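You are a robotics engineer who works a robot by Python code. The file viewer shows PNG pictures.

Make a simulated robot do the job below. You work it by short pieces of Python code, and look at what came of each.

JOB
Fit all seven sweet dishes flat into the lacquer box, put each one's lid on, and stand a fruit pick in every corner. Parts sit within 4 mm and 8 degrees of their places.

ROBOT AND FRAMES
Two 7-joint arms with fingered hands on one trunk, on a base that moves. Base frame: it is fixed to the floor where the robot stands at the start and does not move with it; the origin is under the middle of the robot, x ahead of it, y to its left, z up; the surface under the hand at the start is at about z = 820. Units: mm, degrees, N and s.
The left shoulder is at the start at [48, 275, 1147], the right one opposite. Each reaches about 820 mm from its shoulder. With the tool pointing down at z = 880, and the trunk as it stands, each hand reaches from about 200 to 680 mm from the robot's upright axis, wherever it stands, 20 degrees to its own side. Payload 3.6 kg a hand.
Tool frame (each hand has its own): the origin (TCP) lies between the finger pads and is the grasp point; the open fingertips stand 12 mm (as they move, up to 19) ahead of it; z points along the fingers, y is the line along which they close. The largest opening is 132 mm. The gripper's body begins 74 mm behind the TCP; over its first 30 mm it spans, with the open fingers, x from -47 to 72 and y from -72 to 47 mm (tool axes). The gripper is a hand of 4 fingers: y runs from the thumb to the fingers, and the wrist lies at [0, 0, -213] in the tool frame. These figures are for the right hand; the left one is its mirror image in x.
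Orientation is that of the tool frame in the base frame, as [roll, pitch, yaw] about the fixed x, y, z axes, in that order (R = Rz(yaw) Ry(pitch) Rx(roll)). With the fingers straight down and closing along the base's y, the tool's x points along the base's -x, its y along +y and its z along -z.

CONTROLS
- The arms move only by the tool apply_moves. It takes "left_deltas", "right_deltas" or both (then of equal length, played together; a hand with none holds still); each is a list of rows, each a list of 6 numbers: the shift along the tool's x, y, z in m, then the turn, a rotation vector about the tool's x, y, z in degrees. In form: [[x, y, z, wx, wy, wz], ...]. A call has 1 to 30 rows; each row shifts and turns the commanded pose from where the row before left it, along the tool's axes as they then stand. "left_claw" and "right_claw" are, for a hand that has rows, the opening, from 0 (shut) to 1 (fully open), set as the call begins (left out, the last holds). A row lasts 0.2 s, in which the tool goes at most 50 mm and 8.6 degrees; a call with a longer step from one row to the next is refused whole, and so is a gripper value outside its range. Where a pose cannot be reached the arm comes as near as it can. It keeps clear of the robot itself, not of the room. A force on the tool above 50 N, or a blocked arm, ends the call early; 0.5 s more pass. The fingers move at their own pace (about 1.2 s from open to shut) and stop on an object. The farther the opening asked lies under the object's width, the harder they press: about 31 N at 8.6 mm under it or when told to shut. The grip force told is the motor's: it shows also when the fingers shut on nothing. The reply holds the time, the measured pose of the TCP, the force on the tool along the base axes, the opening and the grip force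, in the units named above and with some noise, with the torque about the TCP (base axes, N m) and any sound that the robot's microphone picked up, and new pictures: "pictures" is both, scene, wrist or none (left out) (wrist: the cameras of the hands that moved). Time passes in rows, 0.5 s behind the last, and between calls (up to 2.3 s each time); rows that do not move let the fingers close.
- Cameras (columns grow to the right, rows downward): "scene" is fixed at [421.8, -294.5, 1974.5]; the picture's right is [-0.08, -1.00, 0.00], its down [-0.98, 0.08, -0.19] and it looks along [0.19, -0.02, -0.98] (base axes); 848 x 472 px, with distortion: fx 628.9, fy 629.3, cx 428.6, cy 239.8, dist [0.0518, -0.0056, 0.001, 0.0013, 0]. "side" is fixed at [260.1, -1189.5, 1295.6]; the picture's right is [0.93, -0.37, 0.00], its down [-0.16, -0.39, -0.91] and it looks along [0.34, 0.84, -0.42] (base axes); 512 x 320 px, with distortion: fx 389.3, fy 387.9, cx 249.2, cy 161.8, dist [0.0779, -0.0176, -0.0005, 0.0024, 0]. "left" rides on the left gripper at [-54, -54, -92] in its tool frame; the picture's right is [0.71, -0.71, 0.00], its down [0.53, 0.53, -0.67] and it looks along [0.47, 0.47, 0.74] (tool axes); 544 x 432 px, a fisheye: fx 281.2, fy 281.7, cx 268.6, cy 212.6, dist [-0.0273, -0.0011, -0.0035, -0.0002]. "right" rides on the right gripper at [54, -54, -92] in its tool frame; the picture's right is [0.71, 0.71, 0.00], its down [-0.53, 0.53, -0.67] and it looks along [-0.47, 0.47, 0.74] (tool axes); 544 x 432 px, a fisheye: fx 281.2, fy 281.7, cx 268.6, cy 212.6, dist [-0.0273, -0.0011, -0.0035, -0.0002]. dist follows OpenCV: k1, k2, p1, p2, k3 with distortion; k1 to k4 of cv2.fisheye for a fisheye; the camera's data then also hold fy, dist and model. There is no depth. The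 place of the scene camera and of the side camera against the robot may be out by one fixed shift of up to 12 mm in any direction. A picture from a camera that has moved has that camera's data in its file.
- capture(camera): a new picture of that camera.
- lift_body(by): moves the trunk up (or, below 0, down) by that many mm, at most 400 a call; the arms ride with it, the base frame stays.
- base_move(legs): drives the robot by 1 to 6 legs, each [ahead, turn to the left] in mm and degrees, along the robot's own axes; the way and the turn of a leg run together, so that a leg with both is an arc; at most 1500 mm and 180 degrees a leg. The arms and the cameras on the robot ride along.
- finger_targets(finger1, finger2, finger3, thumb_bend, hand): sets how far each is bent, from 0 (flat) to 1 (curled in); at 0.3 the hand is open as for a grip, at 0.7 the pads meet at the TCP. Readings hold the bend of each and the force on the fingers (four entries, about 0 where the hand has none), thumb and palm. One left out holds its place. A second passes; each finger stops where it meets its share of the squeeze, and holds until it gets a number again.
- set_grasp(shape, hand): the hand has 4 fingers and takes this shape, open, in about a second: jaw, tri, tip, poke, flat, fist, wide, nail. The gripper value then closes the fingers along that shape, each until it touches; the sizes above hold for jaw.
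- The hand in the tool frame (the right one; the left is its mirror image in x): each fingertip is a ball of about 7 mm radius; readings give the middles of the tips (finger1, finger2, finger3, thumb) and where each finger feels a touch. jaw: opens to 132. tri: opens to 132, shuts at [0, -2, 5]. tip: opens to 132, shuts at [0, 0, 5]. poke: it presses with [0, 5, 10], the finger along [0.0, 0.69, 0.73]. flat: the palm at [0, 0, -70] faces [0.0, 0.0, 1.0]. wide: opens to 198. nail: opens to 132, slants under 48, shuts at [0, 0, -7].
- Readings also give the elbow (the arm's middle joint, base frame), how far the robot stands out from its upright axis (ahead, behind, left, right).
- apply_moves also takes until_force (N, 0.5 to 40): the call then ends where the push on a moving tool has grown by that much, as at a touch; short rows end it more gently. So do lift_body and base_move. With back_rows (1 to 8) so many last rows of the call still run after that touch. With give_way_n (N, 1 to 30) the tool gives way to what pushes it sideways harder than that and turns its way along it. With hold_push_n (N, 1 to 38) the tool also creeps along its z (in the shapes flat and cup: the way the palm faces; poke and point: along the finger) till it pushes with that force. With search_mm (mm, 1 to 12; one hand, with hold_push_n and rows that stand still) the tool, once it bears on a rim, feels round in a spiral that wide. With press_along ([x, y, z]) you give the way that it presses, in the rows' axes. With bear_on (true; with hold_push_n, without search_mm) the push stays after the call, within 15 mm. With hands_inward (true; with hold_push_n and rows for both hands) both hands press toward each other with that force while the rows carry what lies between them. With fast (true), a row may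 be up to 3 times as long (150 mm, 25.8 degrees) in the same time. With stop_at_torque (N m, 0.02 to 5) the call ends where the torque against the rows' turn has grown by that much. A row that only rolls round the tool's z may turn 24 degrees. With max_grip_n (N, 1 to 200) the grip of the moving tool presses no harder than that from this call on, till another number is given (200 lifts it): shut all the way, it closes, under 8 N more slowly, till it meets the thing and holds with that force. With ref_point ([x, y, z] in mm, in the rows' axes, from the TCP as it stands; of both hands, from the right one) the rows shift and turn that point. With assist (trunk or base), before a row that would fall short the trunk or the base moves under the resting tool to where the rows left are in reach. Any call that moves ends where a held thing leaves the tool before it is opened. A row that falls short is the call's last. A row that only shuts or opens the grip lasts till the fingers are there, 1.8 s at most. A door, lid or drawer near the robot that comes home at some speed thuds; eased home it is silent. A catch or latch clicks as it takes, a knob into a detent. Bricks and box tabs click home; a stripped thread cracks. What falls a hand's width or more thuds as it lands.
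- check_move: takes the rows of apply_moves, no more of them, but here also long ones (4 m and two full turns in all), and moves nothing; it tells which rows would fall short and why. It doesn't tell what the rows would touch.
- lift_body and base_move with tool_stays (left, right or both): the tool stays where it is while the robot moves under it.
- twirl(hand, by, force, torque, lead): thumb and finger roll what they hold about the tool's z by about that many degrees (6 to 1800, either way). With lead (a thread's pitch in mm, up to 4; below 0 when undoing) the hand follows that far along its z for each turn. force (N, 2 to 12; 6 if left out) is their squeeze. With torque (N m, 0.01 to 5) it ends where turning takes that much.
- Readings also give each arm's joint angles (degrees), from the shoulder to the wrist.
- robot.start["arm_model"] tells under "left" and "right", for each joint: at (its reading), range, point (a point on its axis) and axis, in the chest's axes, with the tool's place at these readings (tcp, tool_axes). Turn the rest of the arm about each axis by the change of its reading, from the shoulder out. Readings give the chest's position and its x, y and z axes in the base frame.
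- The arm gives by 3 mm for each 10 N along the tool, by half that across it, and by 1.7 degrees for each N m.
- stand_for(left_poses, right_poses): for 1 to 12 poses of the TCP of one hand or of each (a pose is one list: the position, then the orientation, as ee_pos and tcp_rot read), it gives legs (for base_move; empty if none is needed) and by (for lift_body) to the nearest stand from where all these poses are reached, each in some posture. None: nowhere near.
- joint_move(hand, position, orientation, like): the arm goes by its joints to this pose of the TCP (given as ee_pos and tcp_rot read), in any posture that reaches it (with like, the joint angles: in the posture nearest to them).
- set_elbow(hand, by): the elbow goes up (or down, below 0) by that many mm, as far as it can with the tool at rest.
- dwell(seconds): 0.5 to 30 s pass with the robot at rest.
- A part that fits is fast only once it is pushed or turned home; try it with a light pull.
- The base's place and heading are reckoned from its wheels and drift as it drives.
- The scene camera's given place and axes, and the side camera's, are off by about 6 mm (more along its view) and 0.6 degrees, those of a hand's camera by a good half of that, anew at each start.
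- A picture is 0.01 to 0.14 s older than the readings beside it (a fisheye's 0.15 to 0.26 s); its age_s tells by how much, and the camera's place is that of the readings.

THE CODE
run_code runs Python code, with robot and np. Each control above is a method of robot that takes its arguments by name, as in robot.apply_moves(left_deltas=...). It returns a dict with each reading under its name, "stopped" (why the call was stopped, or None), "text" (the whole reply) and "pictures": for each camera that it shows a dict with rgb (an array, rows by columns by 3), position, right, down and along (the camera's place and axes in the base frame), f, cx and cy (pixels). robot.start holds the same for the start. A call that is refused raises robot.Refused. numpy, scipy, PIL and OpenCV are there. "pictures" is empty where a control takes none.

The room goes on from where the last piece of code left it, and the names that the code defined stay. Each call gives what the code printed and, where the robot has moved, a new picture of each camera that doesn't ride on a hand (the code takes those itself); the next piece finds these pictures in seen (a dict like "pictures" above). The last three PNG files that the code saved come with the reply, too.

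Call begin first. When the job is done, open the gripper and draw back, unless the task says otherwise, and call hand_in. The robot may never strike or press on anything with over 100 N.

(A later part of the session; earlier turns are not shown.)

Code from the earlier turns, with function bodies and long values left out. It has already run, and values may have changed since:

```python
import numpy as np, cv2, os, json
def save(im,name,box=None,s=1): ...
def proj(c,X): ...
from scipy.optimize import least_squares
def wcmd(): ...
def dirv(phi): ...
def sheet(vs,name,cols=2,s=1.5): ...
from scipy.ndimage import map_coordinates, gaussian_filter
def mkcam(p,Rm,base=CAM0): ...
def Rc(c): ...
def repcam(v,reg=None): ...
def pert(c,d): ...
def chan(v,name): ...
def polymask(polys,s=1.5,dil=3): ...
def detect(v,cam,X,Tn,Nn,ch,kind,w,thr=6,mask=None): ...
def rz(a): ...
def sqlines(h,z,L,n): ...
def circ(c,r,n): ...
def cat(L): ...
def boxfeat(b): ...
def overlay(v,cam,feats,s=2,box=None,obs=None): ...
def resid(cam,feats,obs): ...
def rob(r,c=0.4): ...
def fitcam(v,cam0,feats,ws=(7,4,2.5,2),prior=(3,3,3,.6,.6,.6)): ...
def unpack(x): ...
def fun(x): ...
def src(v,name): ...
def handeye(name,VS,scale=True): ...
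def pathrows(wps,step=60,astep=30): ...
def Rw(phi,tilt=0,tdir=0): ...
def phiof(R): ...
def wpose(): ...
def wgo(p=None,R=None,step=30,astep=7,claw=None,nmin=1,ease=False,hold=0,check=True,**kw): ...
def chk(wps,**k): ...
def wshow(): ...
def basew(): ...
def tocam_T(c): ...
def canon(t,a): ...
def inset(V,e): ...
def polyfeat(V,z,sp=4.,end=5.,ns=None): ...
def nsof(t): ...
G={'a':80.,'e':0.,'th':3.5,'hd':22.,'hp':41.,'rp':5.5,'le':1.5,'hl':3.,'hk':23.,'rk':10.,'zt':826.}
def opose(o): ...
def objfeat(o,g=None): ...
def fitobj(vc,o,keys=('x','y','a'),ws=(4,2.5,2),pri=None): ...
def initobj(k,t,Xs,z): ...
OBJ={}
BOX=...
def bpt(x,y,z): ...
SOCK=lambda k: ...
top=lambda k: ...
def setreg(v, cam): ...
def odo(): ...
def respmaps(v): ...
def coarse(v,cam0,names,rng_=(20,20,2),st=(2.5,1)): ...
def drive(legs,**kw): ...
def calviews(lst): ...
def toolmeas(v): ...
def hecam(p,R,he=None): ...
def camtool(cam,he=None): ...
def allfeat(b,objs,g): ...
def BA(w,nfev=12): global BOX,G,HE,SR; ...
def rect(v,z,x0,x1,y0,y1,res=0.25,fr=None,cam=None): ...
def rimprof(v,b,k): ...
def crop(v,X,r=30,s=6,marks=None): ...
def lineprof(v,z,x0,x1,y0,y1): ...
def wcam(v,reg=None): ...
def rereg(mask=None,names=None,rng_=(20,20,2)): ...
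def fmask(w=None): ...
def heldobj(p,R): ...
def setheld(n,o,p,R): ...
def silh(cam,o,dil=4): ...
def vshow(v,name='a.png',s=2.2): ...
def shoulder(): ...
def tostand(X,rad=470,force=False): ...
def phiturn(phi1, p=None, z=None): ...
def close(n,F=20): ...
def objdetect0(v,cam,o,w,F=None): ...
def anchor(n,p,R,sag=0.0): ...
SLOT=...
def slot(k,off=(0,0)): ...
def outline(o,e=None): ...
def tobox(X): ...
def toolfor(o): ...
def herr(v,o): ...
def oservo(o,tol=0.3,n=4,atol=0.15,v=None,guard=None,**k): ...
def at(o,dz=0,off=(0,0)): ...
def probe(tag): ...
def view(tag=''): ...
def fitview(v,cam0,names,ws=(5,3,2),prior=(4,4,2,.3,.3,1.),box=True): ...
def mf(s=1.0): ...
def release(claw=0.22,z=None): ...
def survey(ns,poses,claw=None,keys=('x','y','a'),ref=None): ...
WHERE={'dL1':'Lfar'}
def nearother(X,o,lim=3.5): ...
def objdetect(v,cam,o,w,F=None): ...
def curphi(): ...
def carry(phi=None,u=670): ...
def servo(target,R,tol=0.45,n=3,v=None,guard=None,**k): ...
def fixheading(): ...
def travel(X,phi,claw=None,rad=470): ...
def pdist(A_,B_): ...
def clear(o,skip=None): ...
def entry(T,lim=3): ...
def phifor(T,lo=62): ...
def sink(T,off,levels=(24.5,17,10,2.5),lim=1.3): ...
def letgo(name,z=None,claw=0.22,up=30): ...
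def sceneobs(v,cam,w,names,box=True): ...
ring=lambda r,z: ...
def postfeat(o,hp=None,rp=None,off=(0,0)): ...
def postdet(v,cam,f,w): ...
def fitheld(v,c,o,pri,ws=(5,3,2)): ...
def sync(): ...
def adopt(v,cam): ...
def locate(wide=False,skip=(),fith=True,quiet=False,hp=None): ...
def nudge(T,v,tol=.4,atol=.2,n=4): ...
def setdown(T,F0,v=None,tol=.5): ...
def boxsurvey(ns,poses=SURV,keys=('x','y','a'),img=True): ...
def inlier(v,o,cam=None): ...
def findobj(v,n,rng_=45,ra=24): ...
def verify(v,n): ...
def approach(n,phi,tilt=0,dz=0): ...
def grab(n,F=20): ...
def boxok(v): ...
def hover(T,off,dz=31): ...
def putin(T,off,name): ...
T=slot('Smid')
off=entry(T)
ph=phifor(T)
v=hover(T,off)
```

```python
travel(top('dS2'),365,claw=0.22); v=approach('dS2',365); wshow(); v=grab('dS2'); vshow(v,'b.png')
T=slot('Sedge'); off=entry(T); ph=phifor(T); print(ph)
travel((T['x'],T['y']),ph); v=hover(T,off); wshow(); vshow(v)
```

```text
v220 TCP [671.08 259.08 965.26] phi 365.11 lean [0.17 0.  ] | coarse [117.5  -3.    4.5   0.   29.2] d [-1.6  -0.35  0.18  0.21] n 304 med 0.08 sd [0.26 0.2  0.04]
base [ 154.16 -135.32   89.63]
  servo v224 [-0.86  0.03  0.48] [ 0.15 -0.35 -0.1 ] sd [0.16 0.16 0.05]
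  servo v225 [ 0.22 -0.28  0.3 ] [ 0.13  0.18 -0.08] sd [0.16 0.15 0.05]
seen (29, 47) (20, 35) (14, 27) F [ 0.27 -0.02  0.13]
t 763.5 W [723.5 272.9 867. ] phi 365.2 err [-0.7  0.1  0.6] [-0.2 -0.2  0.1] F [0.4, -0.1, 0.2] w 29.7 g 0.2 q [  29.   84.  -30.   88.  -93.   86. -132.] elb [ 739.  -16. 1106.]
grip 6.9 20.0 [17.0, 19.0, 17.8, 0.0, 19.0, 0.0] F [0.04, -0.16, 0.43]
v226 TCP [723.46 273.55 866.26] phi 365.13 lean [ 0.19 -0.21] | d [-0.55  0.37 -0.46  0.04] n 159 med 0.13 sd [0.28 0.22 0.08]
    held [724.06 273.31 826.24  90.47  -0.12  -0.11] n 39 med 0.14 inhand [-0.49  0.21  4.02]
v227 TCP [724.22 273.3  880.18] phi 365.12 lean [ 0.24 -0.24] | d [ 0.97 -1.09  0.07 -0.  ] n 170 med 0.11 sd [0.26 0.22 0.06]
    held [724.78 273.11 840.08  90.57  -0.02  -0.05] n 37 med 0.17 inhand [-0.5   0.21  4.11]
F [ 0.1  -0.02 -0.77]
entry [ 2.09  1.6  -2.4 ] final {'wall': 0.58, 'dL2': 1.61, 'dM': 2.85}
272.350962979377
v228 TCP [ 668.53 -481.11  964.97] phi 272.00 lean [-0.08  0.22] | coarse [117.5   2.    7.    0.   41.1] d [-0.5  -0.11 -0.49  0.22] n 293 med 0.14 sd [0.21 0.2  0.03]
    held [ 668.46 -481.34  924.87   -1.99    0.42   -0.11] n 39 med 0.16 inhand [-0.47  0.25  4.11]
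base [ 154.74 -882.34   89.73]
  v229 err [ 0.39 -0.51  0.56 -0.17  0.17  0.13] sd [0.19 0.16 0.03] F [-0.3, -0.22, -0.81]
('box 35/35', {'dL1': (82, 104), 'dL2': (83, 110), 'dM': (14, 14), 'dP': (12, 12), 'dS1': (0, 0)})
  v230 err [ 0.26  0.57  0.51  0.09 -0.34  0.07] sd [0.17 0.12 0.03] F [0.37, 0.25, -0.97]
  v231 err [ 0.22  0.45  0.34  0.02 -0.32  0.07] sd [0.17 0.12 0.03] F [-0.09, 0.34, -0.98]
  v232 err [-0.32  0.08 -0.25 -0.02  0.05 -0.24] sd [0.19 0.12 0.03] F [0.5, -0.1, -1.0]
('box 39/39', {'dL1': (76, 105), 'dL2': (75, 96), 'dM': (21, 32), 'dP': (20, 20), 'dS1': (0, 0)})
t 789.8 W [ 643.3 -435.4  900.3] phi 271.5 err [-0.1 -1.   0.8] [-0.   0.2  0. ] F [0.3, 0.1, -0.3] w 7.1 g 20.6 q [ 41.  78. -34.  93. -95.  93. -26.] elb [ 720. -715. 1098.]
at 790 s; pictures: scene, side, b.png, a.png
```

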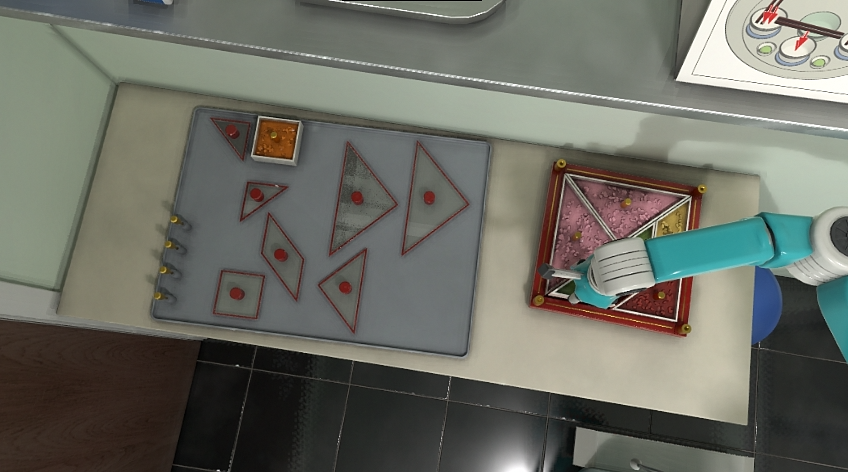

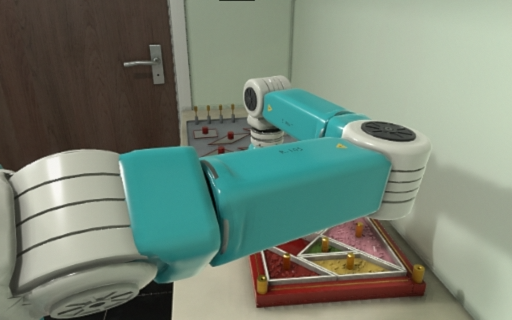

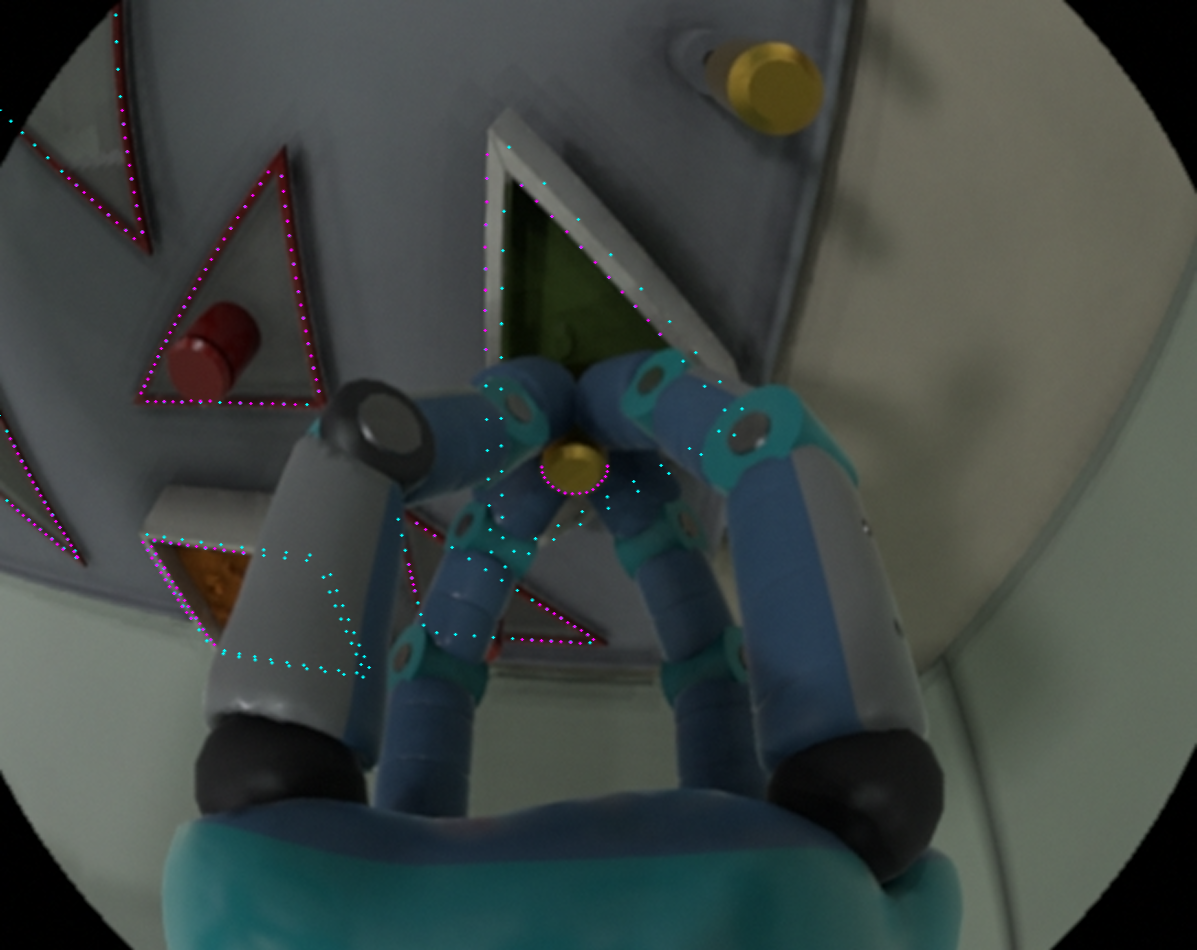

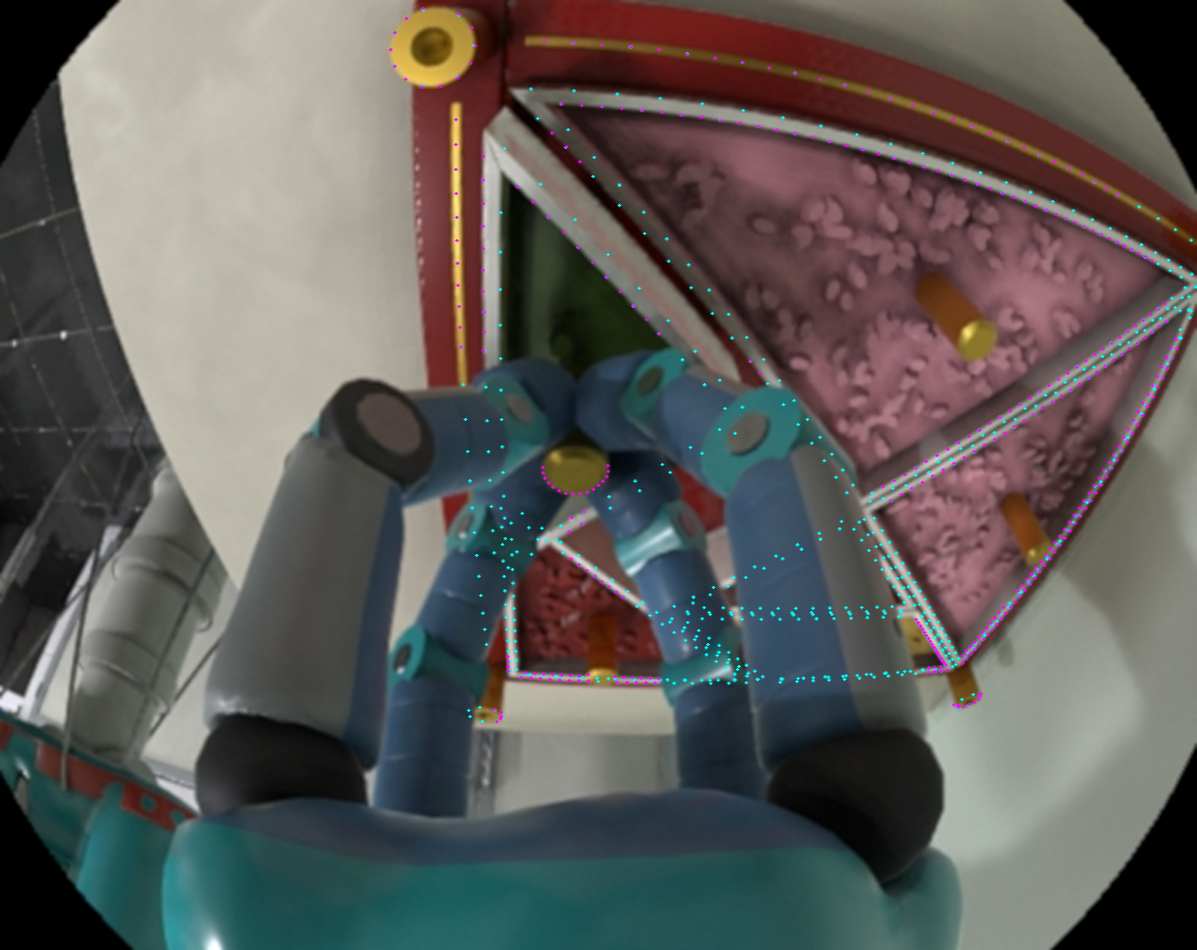

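```python
if putin(T,off,'Sedge'):
    vs=boxsurvey(['dS2','dS1','dM','dL2']); T=slot('Q'); off=entry(T)
wshow()
```

```text
dz 24.5 err [-0.16  0.18 -0.01 -0.05  0.05 -0.24] dF [-0.46  0.14 -0.06]
  dz 17 err [ 0.3  -0.63  0.42 -0.07  0.04 -0.22] dF [-0.37  0.01 -0.09]
  dz 10 err [-1.11  0.43  0.13 -0.14  0.01  0.29] dF [-0.24 -0.14 -0.06]
  dz 2.5 err [-0.52  0.14  0.19 -0.19  0.02  0.27] dF [-0.17  0.08  0.33]
  v236 err [-2.03  2.6  -0.11 -0.19  0.02  0.27] sd [0.18 0.1  0.03] F [0.06, 0.05, -0.37]
  v237 err [-0.61 -0.15 -0.02  0.19  0.1   0.01] sd [0.18 0.1  0.03] F [-0.03, 0.57, -0.76]
  v238 err [ 0.    0.29 -0.02  0.03  0.1  -0.01] sd [0.18 0.1  0.03] F [0.24, -0.31, -0.56]
  down after 3 F [ 0.1  -0.33  0.68] err [-0.28 -0.53  0.46  0.27  0.12  0.02]
  nudge [ 0.17 -0.3   0.46  0.04  0.13  0.05] [1.59 0.85 0.  ]
dS2 {'x': 641.56, 'y': -432.05, 'a': -2.22} 273 med 0.20 off slot [-0.04  0.42] -0.01 deg
dS1 {'x': 735.14, 'y': -534.31, 'a': 87.81} 217 med 0.15 off slot [-0.5   0.04] 0.01 deg
dM {'x': 655.46, 'y': -569.99, 'a': -137.29} 414 med 0.36 off slot [-0.27 -0.14] -0.09 deg
dL2 {'x': 739.74, 'y': -416.92, 'a': -92.3} 538 med 0.17 off slot [-0.33  0.3 ] -0.09 deg
dL1 {'wall': 0.49, 'dL2': 1.78, 'dP': 1.91, 'dS1': 1.94}
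dL2 {'wall': 0.19, 'dL1': 1.78, 'dS1': 2.13, 'dS2': 1.4}
dM {'wall': 0.35, 'dP': 1.86, 'dS1': 2.44, 'dS2': 3.13}
dP {'wall': 0.1, 'dL1': 1.91, 'dM': 1.86, 'dS1': 1.38}
dS1 {'dL1': 1.94, 'dL2': 2.13, 'dM': 2.44, 'dP': 1.38}
dS2 {'wall': 0.52, 'dL2': 1.4, 'dM': 3.13}
entry [1.49 0.2  0.  ] final {'wall': 1.33, 'dL1': 1.64, 'dL2': 1.77, 'dM': 1.91, 'dP': 3.03, 'dS1': 1.63, 'dS2': 2.34}
t 839.2 W [ 769.3 -521.7  985.8] phi 134.9 err [-0.6 -1.2  0.8] [ 0.  -0.2 -0.1] F [-0.1, -0.1, 0.7] w 131.3 g 0.1 q [ 25. 106. -26.  89. -75.  87.  89.] elb [ 735. -811. 1208.]
at 839 s; pictures: scene, side, a.png, b.png
```

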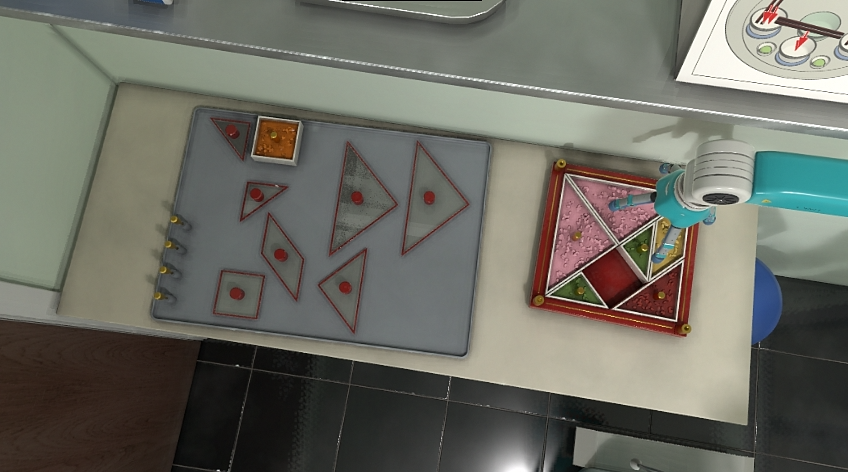

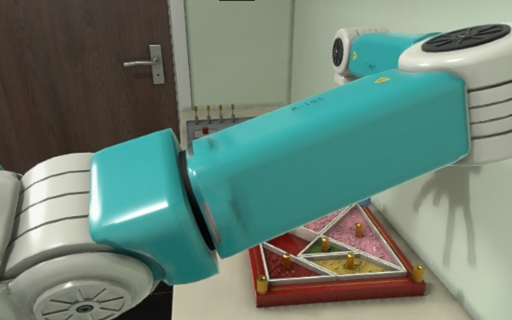

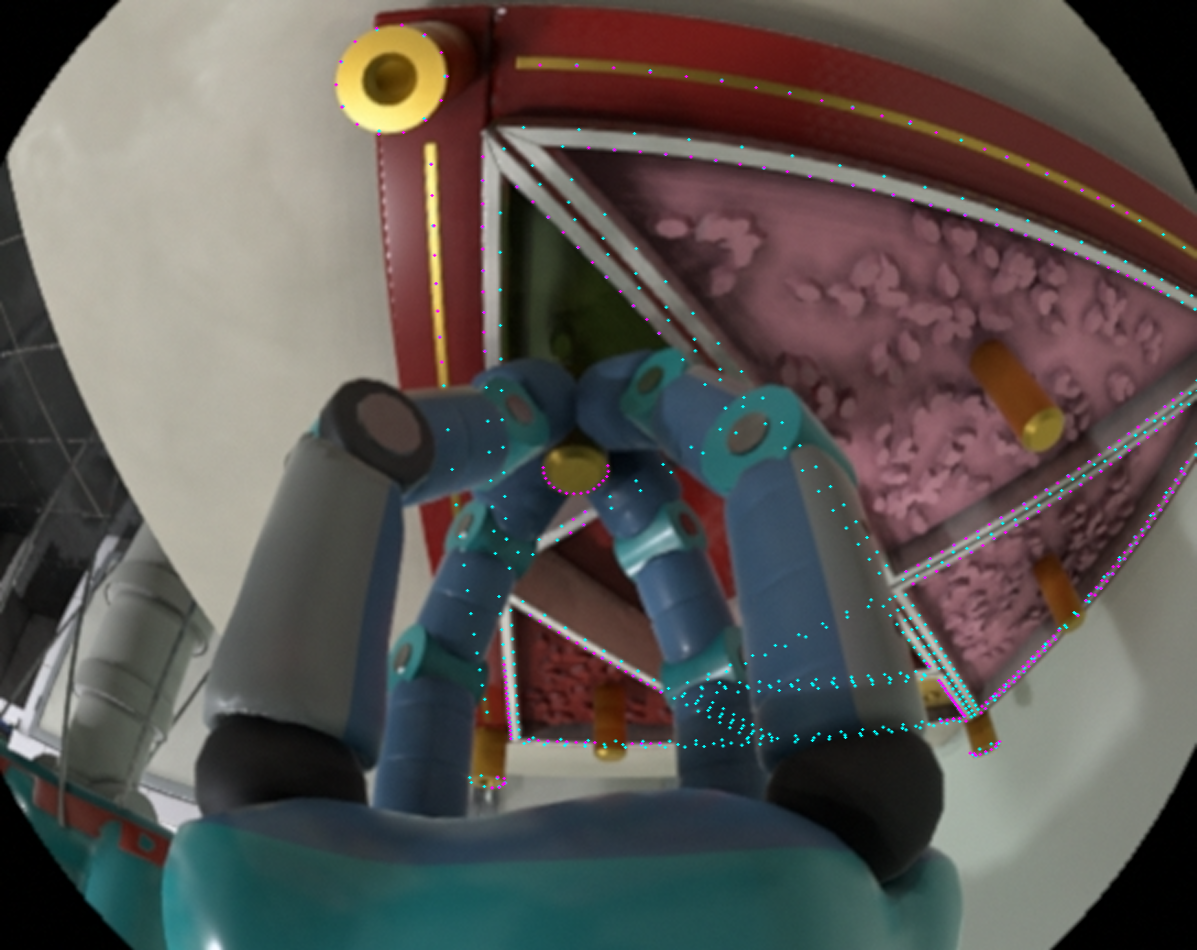

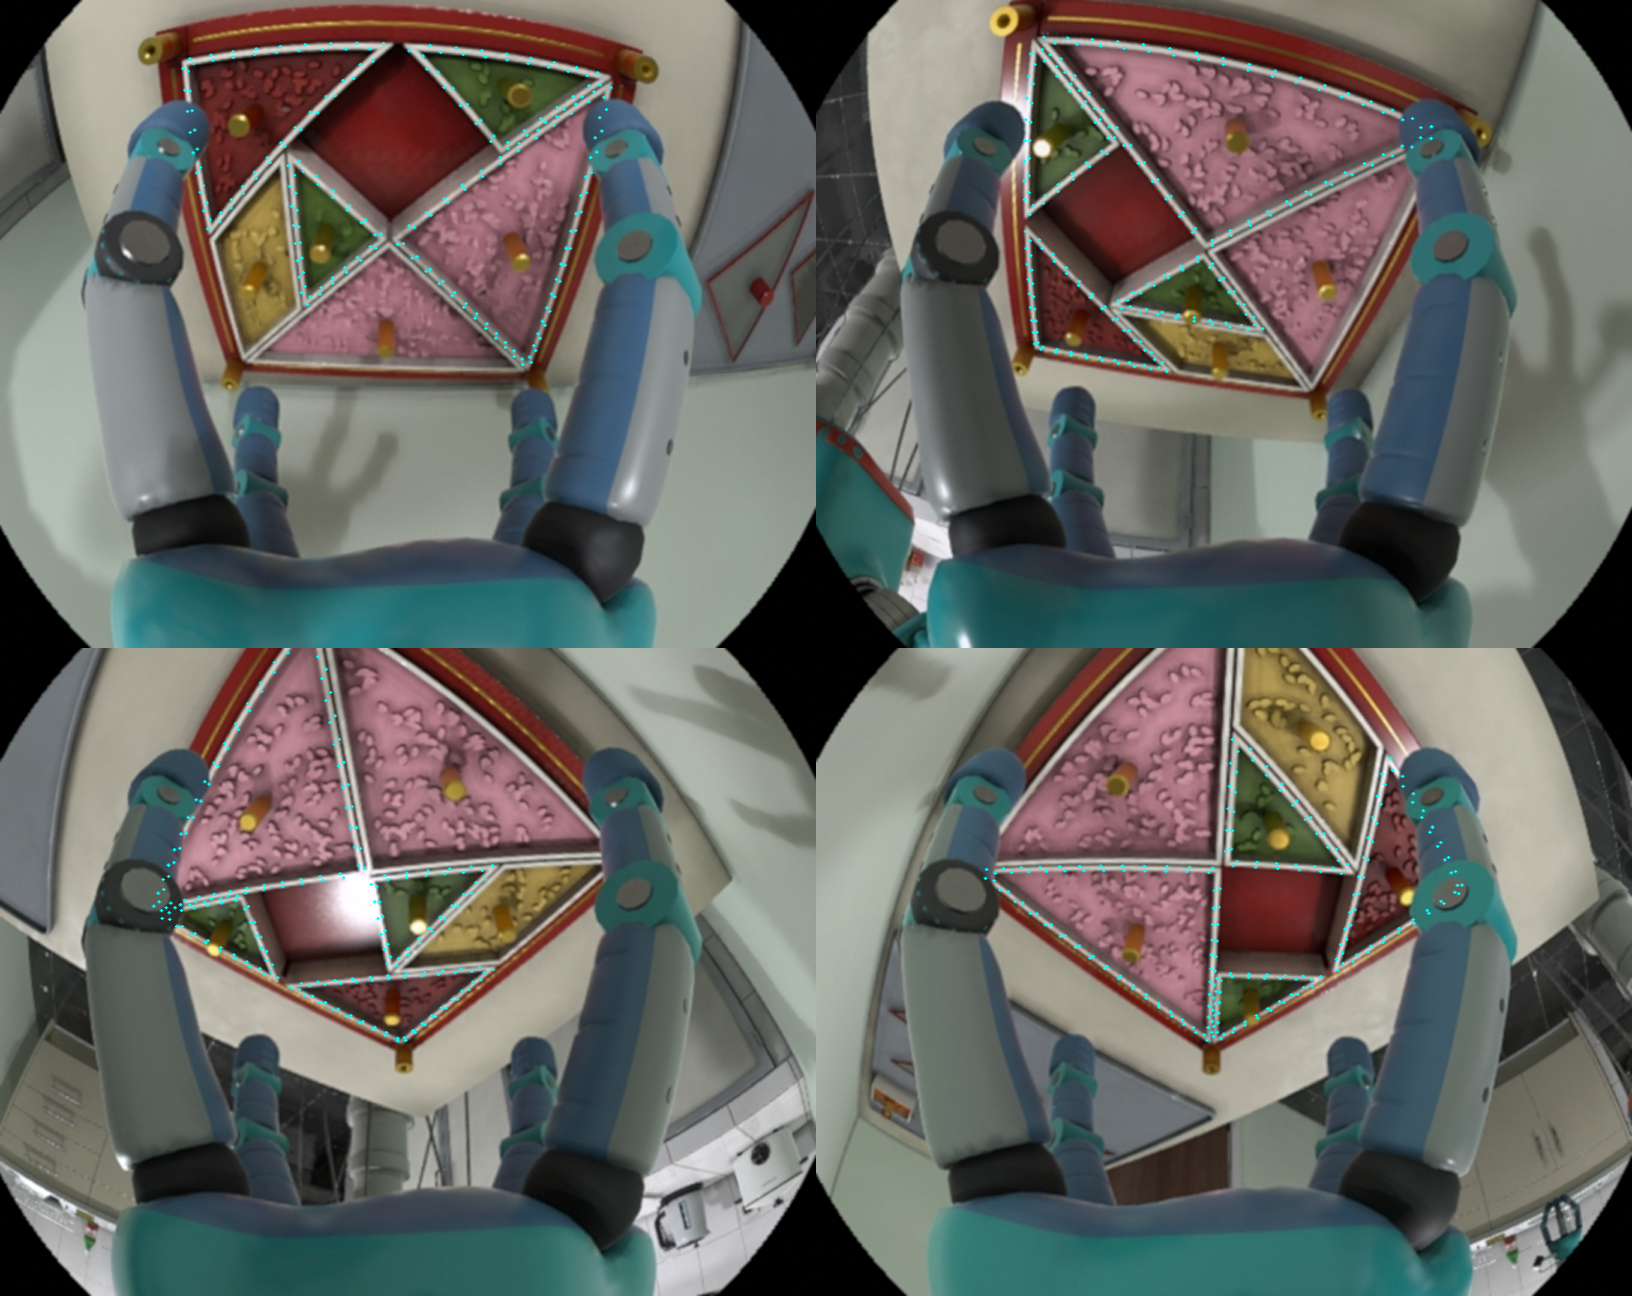

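```python
travel(top('dQ'),318,claw=0.22,rad=510); v=approach('dQ',318); wshow(); v=grab('dQ'); vshow(v,'b.png')
T=slot('Q'); off=entry(T); ph=phifor(T); print(ph)
travel((T['x'],T['y']),ph); v=hover(T,off); wshow(); vshow(v)
```

```text
v245 TCP [670.91 215.6  964.42] phi 318.21 lean [0.2  0.03] | coarse [94.  -5.5 -0.5  0.  21.6] d [-0.89 -0.    0.34  0.33] n 305 med 0.10 sd [0.28 0.15 0.03]
base [ 153.7  -179.73   90.15]
  servo v247 [ 0.41  0.64 -0.16] [ 0.13 -0.19  0.17] sd [0.15 0.1  0.03]
  servo v249 [-0.18 -0.1   0.06] [ 0.12 -0.17  0.15] sd [0.12 0.09 0.04]
seen (47, 47) (40, 41) (32, 33) F [-0.18 -0.16 -0.12]
t 865.6 W [842.2 158.  866.6] phi 317.8 err [ 0.5 -0.1  0.1] [-0.1  0.2 -0.1] F [0.6, -0.5, -0.5] w 28.6 g 0.0 q [  11.   96.  -25.   76.  -79.   75. -107.] elb [ 748. -103. 1149.]
grip 7.3 20.0 [17.9, 17.8, 18.0, 0.0, 18.2, 0.0] F [0.03, -0.05, 0.12]
v250 TCP [841.87 158.72 867.05] phi 317.76 lean [-0.25 -0.14] | d [ 0.06 -0.86 -0.61 -0.14] n 248 med 0.13 sd [0.17 0.1  0.04]
    held [842.09 158.81 826.91   2.05  -0.05   0.17] n 52 med 0.17 inhand [0.11 0.35 4.14]
v251 TCP [841.92 158.91 880.63] phi 317.77 lean [-0.28 -0.13] | d [-0.2   1.78 -0.48  0.02] n 268 med 0.12 sd [0.17 0.11 0.04]
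    held [842.32 158.96 840.11   2.07   0.01  -0.02] n 50 med 0.17 inhand [0.03 0.41 4.52]
F [-0.06 -0.21 -0.51]
entry [1.49 0.2  0.  ] final {'wall': 1.33, 'dL1': 1.64, 'dL2': 1.77, 'dM': 1.91, 'dP': 3.03, 'dS1': 1.63, 'dS2': 2.34}
358.4985388483655
v252 TCP [ 669.98 -540.54  964.87] phi 358.53 lean [0.23 0.32] | coarse [126.4  -3.    4.5   0.   38.7] d [ 0.82 -1.05 -0.39  0.15] n 306 med 0.14 sd [0.19 0.26 0.03]
    held [ 670.47 -539.74  924.21   42.9     0.6    -0.37] n 46 med 0.18 inhand [0.12 0.44 4.66]
base [ 152.06 -937.39   89.76]
  v253 err [-0.64  1.18  0.24 -0.11 -0.03  0.08] sd [0.12 0.15 0.02] F [-0.17, 0.01, -0.7]
  v254 err [ 0.39  0.51  0.29 -0.13 -0.04  0.14] sd [0.13 0.15 0.02] F [-0.21, -0.07, -0.81]
('box 71/81', {'dL1': (15, 17), 'dL2': (44, 44), 'dM': (50, 85), 'dP': (13, 13), 'dS1': (0, 2), 'dS2': (42, 59)})
  v255 err [ 0.33 -0.58  0.26 -0.11  0.02  0.09] sd [0.1  0.19 0.02] F [0.4, 0.01, -0.45]
  v256 err [-0.12  0.01  0.33 -0.12  0.01  0.12] sd [0.1  0.19 0.02] F [0.19, 0.11, -1.0]
('box 22/36', {'dL1': (9, 18), 'dL2': (45, 45), 'dM': (50, 85), 'dP': (18, 18), 'dS1': (8, 8), 'dS2': (42, 59)})
t 891.4 W [ 678.9 -494.2  899. ] phi 358.5 err [ 0.5 -1.  -0.8] [-0.1  0.1  0. ] F [0.7, 0.1, -0.5] w 7.3 g 20.0 q [  38.   78.  -30.   88.  -96.   94. -119.] elb [ 724. -778. 1099.]
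at 891 s; pictures: scene, side, b.png, a.png
```

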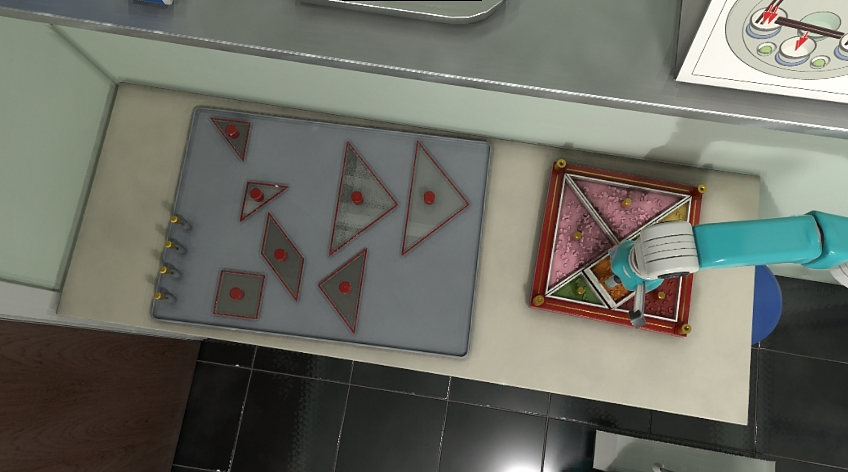

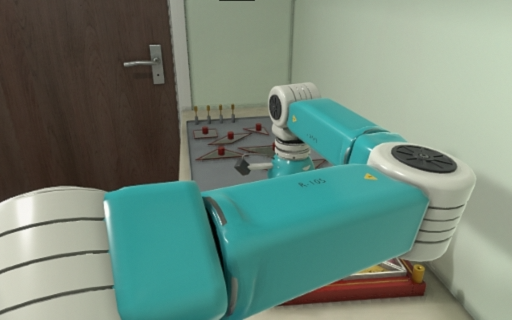

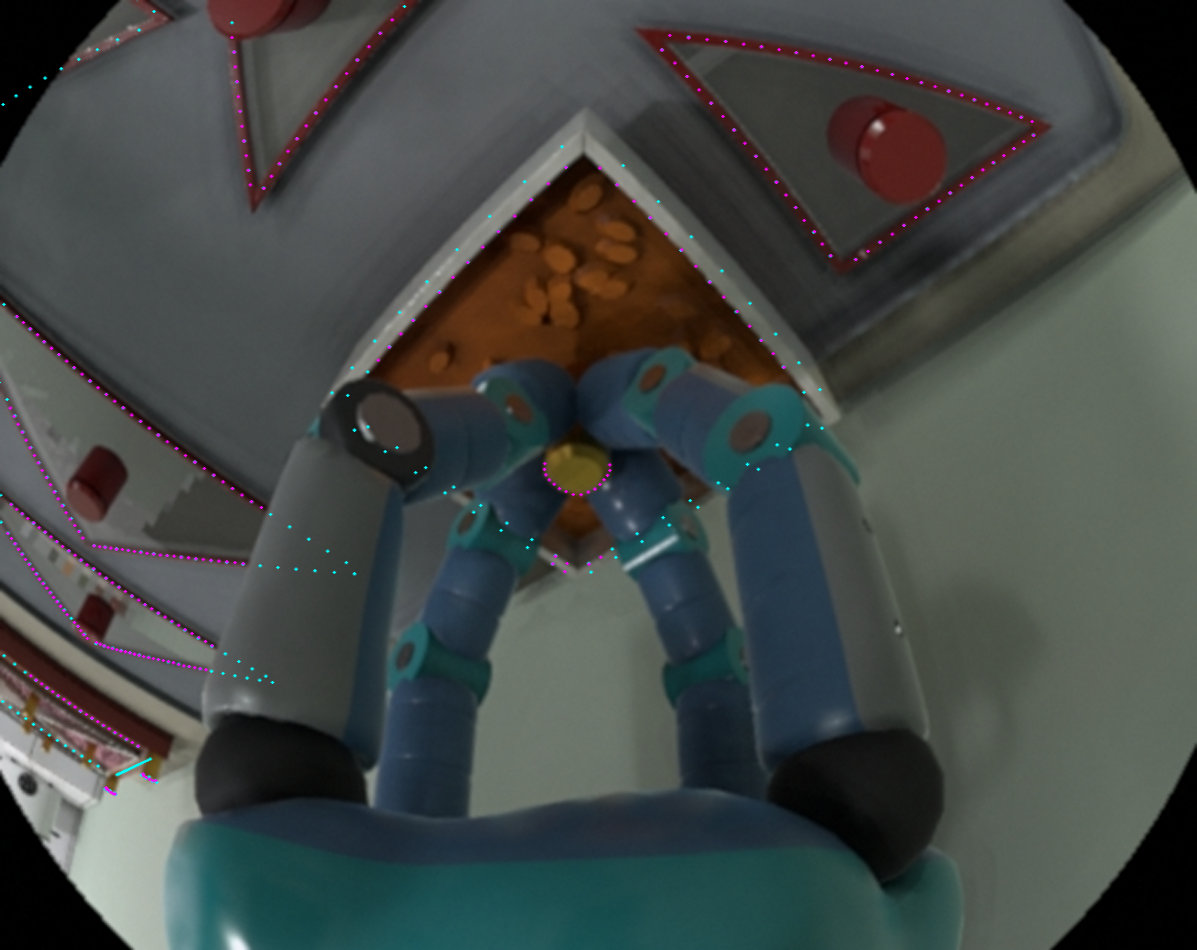

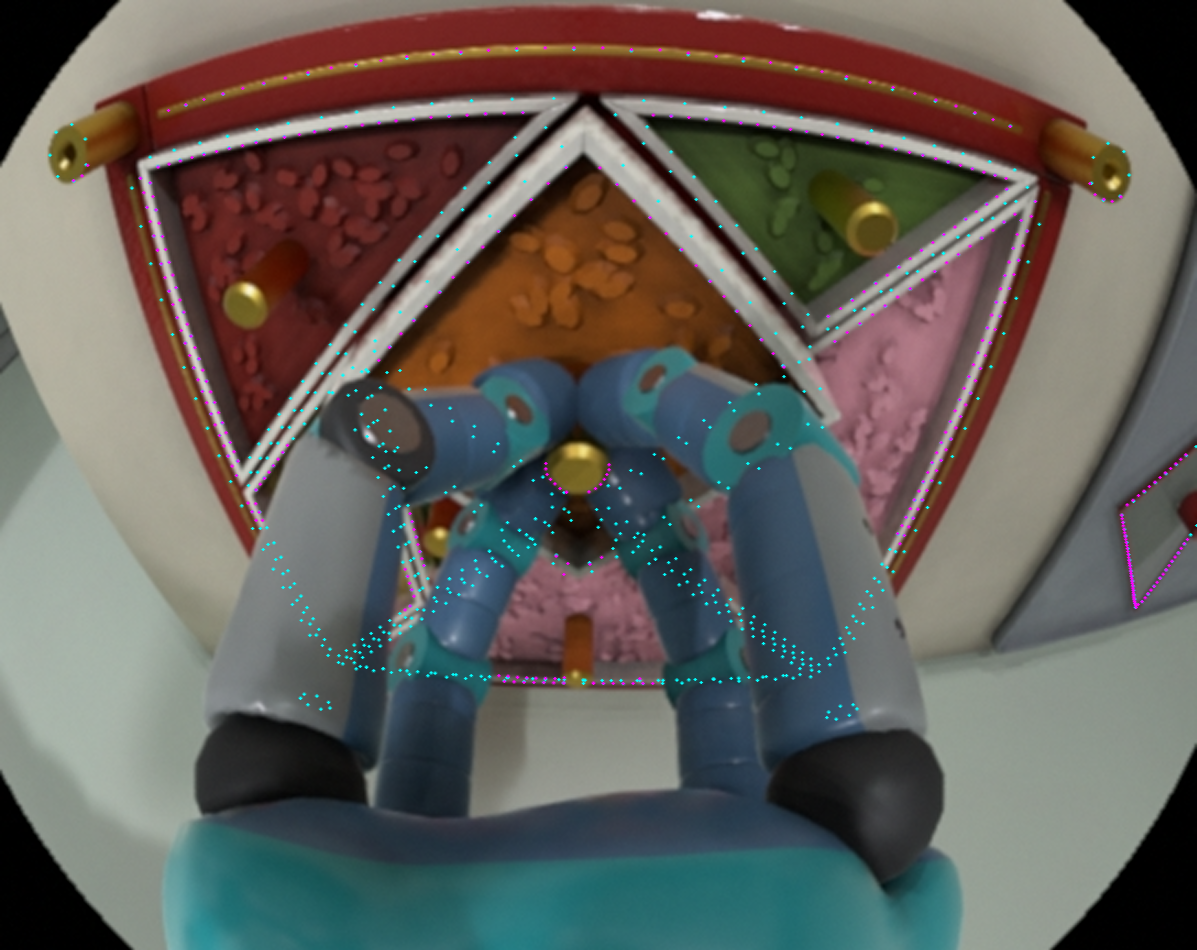

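```python
if putin(T,off,'Q'):
    vs=boxsurvey(['dQ','dS2','dS1','dP','dM','dL1','dL2'],poses=[((770,-520,985),135),((790,-495,1000),180),((790,-460,990),225),((730,-430,985),270),((690,-450,985),315),((680,-490,985),360)],img=False)
    for n in WHERE:
        o,OB,r=fitobj([(v,v['cam']) for v in vs],OBJ[n],keys=('x','y','a','z','rx','ry'),ws=(3,2)); print(n,np.array([o[k] for k in ('z','rx','ry')]),'med %.2f'%np.median(abs(r)))
    save(vs[0]['rgb'],'b.png',s=2.2)
```

```text
dz 24.5 err [-0.37  0.63  0.1   0.14  0.14 -0.15] dF [-0.03  0.07  0.2 ]
  dz 17 err [ 0.38  0.08 -0.31  0.16  0.11 -0.15] dF [-0.25  0.03 -0.06]
  dz 10 err [ 0.07  0.31 -0.14  0.14  0.12 -0.15] dF [-0.12 -0.17  0.1 ]
  dz 2.5 err [ 0.34  0.53 -0.23  0.16  0.1  -0.17] dF [-0.21 -0.22 -0.04]
  v260 err [ 0.14  0.53 -0.53  0.16  0.1  -0.17] sd [0.08 0.18 0.02] F [-0.03, -0.2, -0.81]
  v261 err [ 0.02 -0.21  0.49  0.18  0.12 -0.18] sd [0.08 0.18 0.02] F [-0.12, -0.01, -0.5]
  down after 5 F [-0.42  0.61  1.96] err [-0.16  0.08  1.16 -0.4   0.09  0.28]
  nudge [-0.15 -0.06  1.07 -0.4  -0.37  0.24] [-0.12  1.12  2.42]
  nudge [ 0.39  0.25  1.04  0.52 -0.25  0.28] [ 0.01 -0.27 -0.1 ]
  nudge [ 0.28  0.28  0.82  0.13 -0.23  0.28] [-0.22 -0.03 -0.27]
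dQ {'x': 677.9, 'y': -492.92, 'a': 42.78} 408 med 0.22 off slot [-0.59 -0.14] -0.02 deg
dS2 {'x': 641.45, 'y': -431.87, 'a': -2.24} 342 med 0.29 off slot [-0.16  0.6 ] -0.03 deg
dS1 {'x': 735.15, 'y': -534.23, 'a': 87.98} 286 med 0.18 off slot [-0.5   0.12] 0.19 deg
dP {'x': 763.0, 'y': -584.17, 'a': -2.2} 546 med 0.24 off slot [ 0.36 -0.51] 0.01 deg
dM {'x': 655.47, 'y': -570.09, 'a': -137.16} 635 med 0.26 off slot [-0.26 -0.24] 0.04 deg
dL1 {'x': 814.47, 'y': -497.73, 'a': 177.87} 720 med 0.18 off slot [ 0.07 -0.2 ] 0.08 deg
dL2 {'x': 739.78, 'y': -416.79, 'a': -92.27} 762 med 0.16 off slot [-0.29  0.42] -0.06 deg
dL1 {'wall': 0.45, 'dL2': 1.58, 'dP': 1.9, 'dS1': 1.89, 'dQ': 2.25}
dL2 {'wall': 0.13, 'dL1': 1.58, 'dS1': 2.25, 'dS2': 1.47, 'dQ': 2.45}
dM {'wall': 0.36, 'dP': 1.97, 'dS1': 2.48, 'dS2': 3.41, 'dQ': 1.57}
dP {'wall': 0.16, 'dL1': 1.9, 'dM': 1.97, 'dS1': 1.35, 'dQ': 3.54}
dS1 {'dL1': 1.89, 'dL2': 2.25, 'dM': 2.48, 'dP': 1.35, 'dQ': 1.81}
dS2 {'wall': 0.38, 'dL2': 1.47, 'dM': 3.41, 'dQ': 2.24}
dQ {'wall': 0.74, 'dL1': 2.25, 'dL2': 2.45, 'dM': 1.57, 'dP': 3.54, 'dS1': 1.81, 'dS2': 2.24}
dL1 [828.43   0.23   0.26] med 0.19
dL2 [828.54   0.02  -0.07] med 0.14
dM [828.45   0.58  -0.39] med 0.24
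dP [828.15   0.66   0.01] med 0.22
dS1 [828.3    1.15  -0.1 ] med 0.16
dS2 [828.86  -0.35  -0.89] med 0.21
dQ [828.41   0.1   -0.54] med 0.18
at 953 s; pictures: scene, side, a.png, b.png
```

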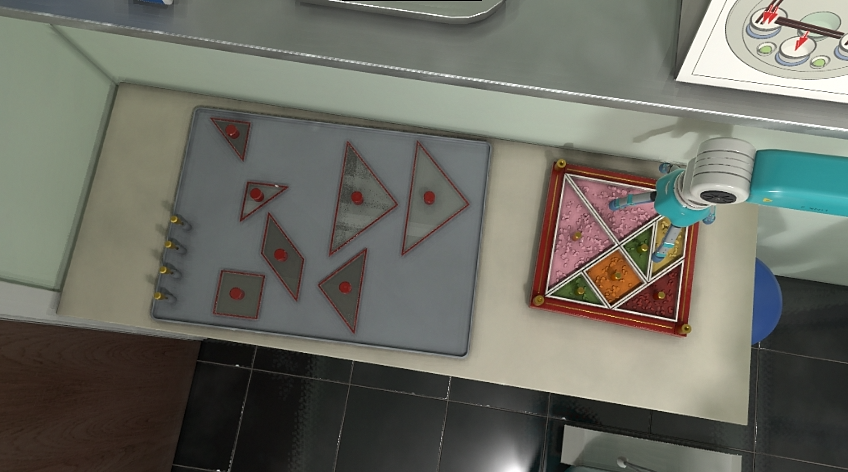

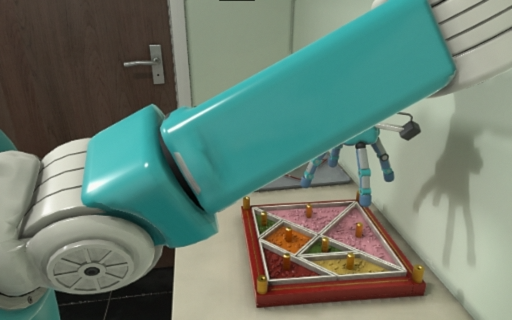

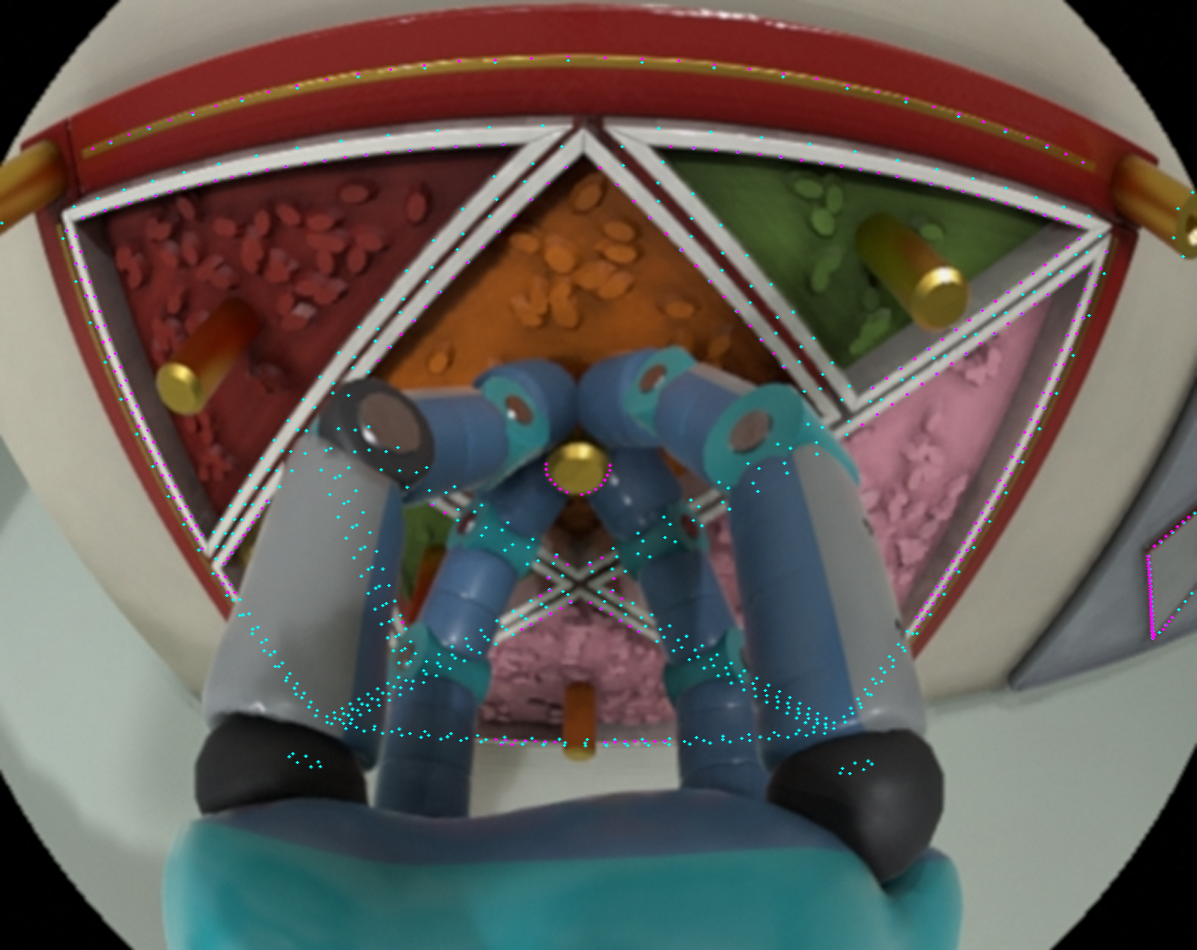

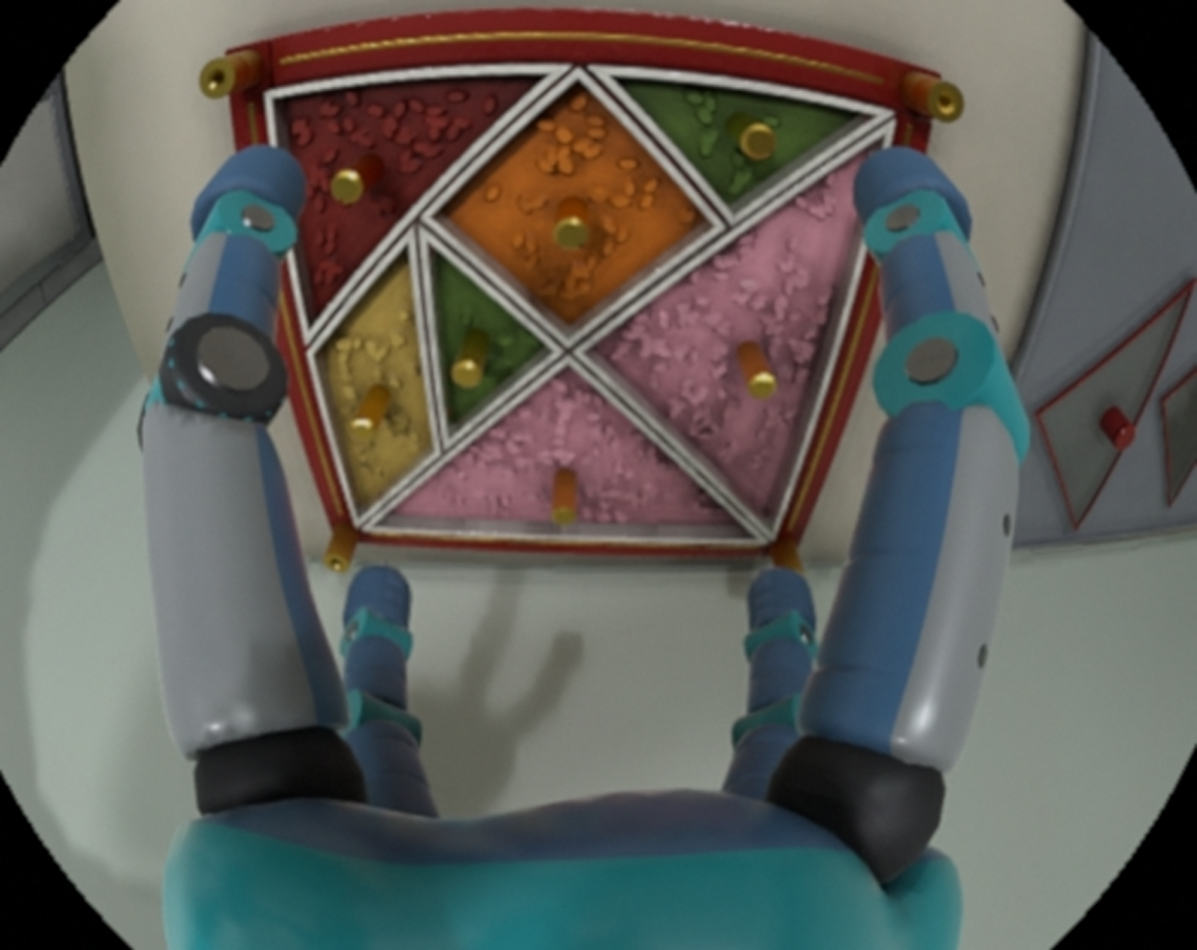

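```python
for n in [k for k in WHERE]:
    o=OBJ[n]; obs=[postdet(v,v['cam'],postfeat(o),2) for v in vs]
    for v,ob in zip(vs,obs):
        q=ob[0].round().astype(int); ob[2][:]&=~v['mask'][np.clip(q[:,1],0,431),np.clip(q[:,0],0,543)]
    s=least_squares(lambda x:np.concatenate([rob(resid(v['cam'],[postfeat({**o,'x':o['x']+x[0],'y':o['y']+x[1]},None,x[2])],[ob])) for v,ob in zip(vs,obs)]),[0,0,6.])
    print(n,'post offset',s.x,sum(ob[2].sum() for ob in obs),np.median(abs(s.fun)).round(2))
DISH={WHERE[k]:k for k in WHERE}
def lidded(k): return any(l[0]=='l' and WHERE[l]==WHERE.get(k) for l in WHERE)
def sceneobs(v,cam,w,names,box=True):
    F=[];O=[]
    if box:
        for j,f in enumerate(boxfeat(BOX)):
            q,n,ok,b=detect(v,cam,*f,w,thr=4)
            if j==0:
                ok&=map_coordinates(chan(v,'Y'),[q[:,1],q[:,0]],order=1,mode='nearest')>6
                d=cam['position']-f[0]; inw=-(d*f[2]).sum(1)/d[:,2]; ok&=inw<(0.8 if not any(k[0]=='l' for k in WHERE) else 0.68)
            else:
                d=cam['position']-f[0]; ok&=((d*f[2]).sum(1)/np.linalg.norm(d[:,:2],axis=1)<0.15)|(b>12)
            F.append(f); O.append((q,n,ok,b))
    for k in names:
        if np.linalg.norm(top(k)-cam['position'])>450: continue
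        if k in WHERE and (k[0]=='l' or lidded(k)): continue
        Fk=objfeat(OBJ[k]); F+=Fk; O+=objdetect(v,cam,OBJ[k],w,Fk)
        if k in WHERE and k[1] in 'LMS':
            f=postfeat(OBJ[k]); q,n,ok,b=detect(v,cam,*f,min(w,3),thr=4); d=cam['position']-f[0]
            ok&=(d*f[2]).sum(1)/np.linalg.norm(d[:,:2],axis=1)<0.12; F.append(f); O.append((q,n,ok,b))
    return F,O
_silh=silh
def silh(cam,o,dil=4):
    if o['k']=='d': return _silh(cam,o,dil)
    Q,t=opose(o); V=canon(o['t'],G['a']); m=np.zeros((432,544),np.uint8)
    for e in (0.5,1.5,2.5,3.5):
        for z in (3,7.5):
            X=polyfeat(inset(V,e),z,end=0,ns=[25]*len(V))[0]@Q.T+t; cv2.polylines(m,[np.clip(proj(cam,X),-2000,2000).round().astype(np.int32)],True,1,2)
    for z in (5,12,20,27): cv2.fillPoly(m,[proj(cam,circ([0,0,z],10.5,24)[0]@Q.T+t).round().astype(np.int32)],1)
    return cv2.dilate(m,np.ones((7,7),np.uint8))>0
travel(top('lSa'),335,claw=0.28); v=approach('lSa',335); wshow(); vshow(v,'b.png'); v=grab('lSa',15); vshow(v)
```

```text
dL1 post offset [-0.01 -0.14  5.78] 94 0.24
dL2 post offset [ 0.09 -0.09  5.97] 94 0.2
dM post offset [-0.    0.22  6.43] 80 0.24
dP post offset [-0.1  -0.24  5.19] 72 0.28
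dS1 post offset [0.06 0.22 5.81] 88 0.23
dS2 post offset [ 0.3  -0.14  6.24] 72 0.5
dQ post offset [-0.23  0.09  6.26] 62 0.33
v273 TCP [671.22 161.26 965.22] phi 335.07 lean [-0.14  0.18] | coarse [100.8  -0.5  -8.    0.   19.1] d [ 0.08  0.99  0.28 -0.11] n 319 med 0.10 sd [0.27 0.16 0.04]
base [ 156.05 -241.63   89.75]
  servo v276 [-0.84  0.09  0.9 ] [ 0.07  0.17 -0.02] sd [0.2  0.09 0.05]
  servo v279 [ 0.39  0.11 -0.09] [0.12 0.12 0.08] sd [0.19 0.09 0.06]
seen (46, 46) (38, 40) (23, 31) F [ 0.04 -0.16 -0.08]
t 979.9 W [729.8 172.1 849.7] phi 334.9 err [-0.9 -1.2  0.2] [-0.  -0.1 -0.1] F [0.0, -0.5, -0.6] w 37.0 g 0.2 q [  28.   83.  -31.   86.  -94.   84. -103.] elb [ 738. -116. 1097.]
grip 16.2 14.7 [13.9, 15.0, 13.5, 0.1, 14.5, 0.0] F [0.19, 0.01, 0.37]
v280 TCP [730.48 173.47 849.78] phi 334.95 lean [ 0.1  -0.09] | d [0.04 0.19 0.07 0.02] n 215 med 0.22 sd [0.24 0.13 0.07]
    held [731.47 173.46 826.3   47.66  -0.04  -0.05] n 17 med 0.15 inhand [-0.31  0.91  5.48]
v281 TCP [731.02 172.65 864.06] phi 334.99 lean [ 0.16 -0.04] | d [ 0.13 -1.06 -0.22  0.05] n 235 med 0.19 sd [0.24 0.12 0.06]
    held [731.9  172.39 840.34  46.85   0.04  -0.06] n 19 med 0.15 inhand [-0.54  0.7   5.72]
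F [-0.08  0.1  -0.27]
at 985 s; pictures: scene, side, b.png, a.png
```

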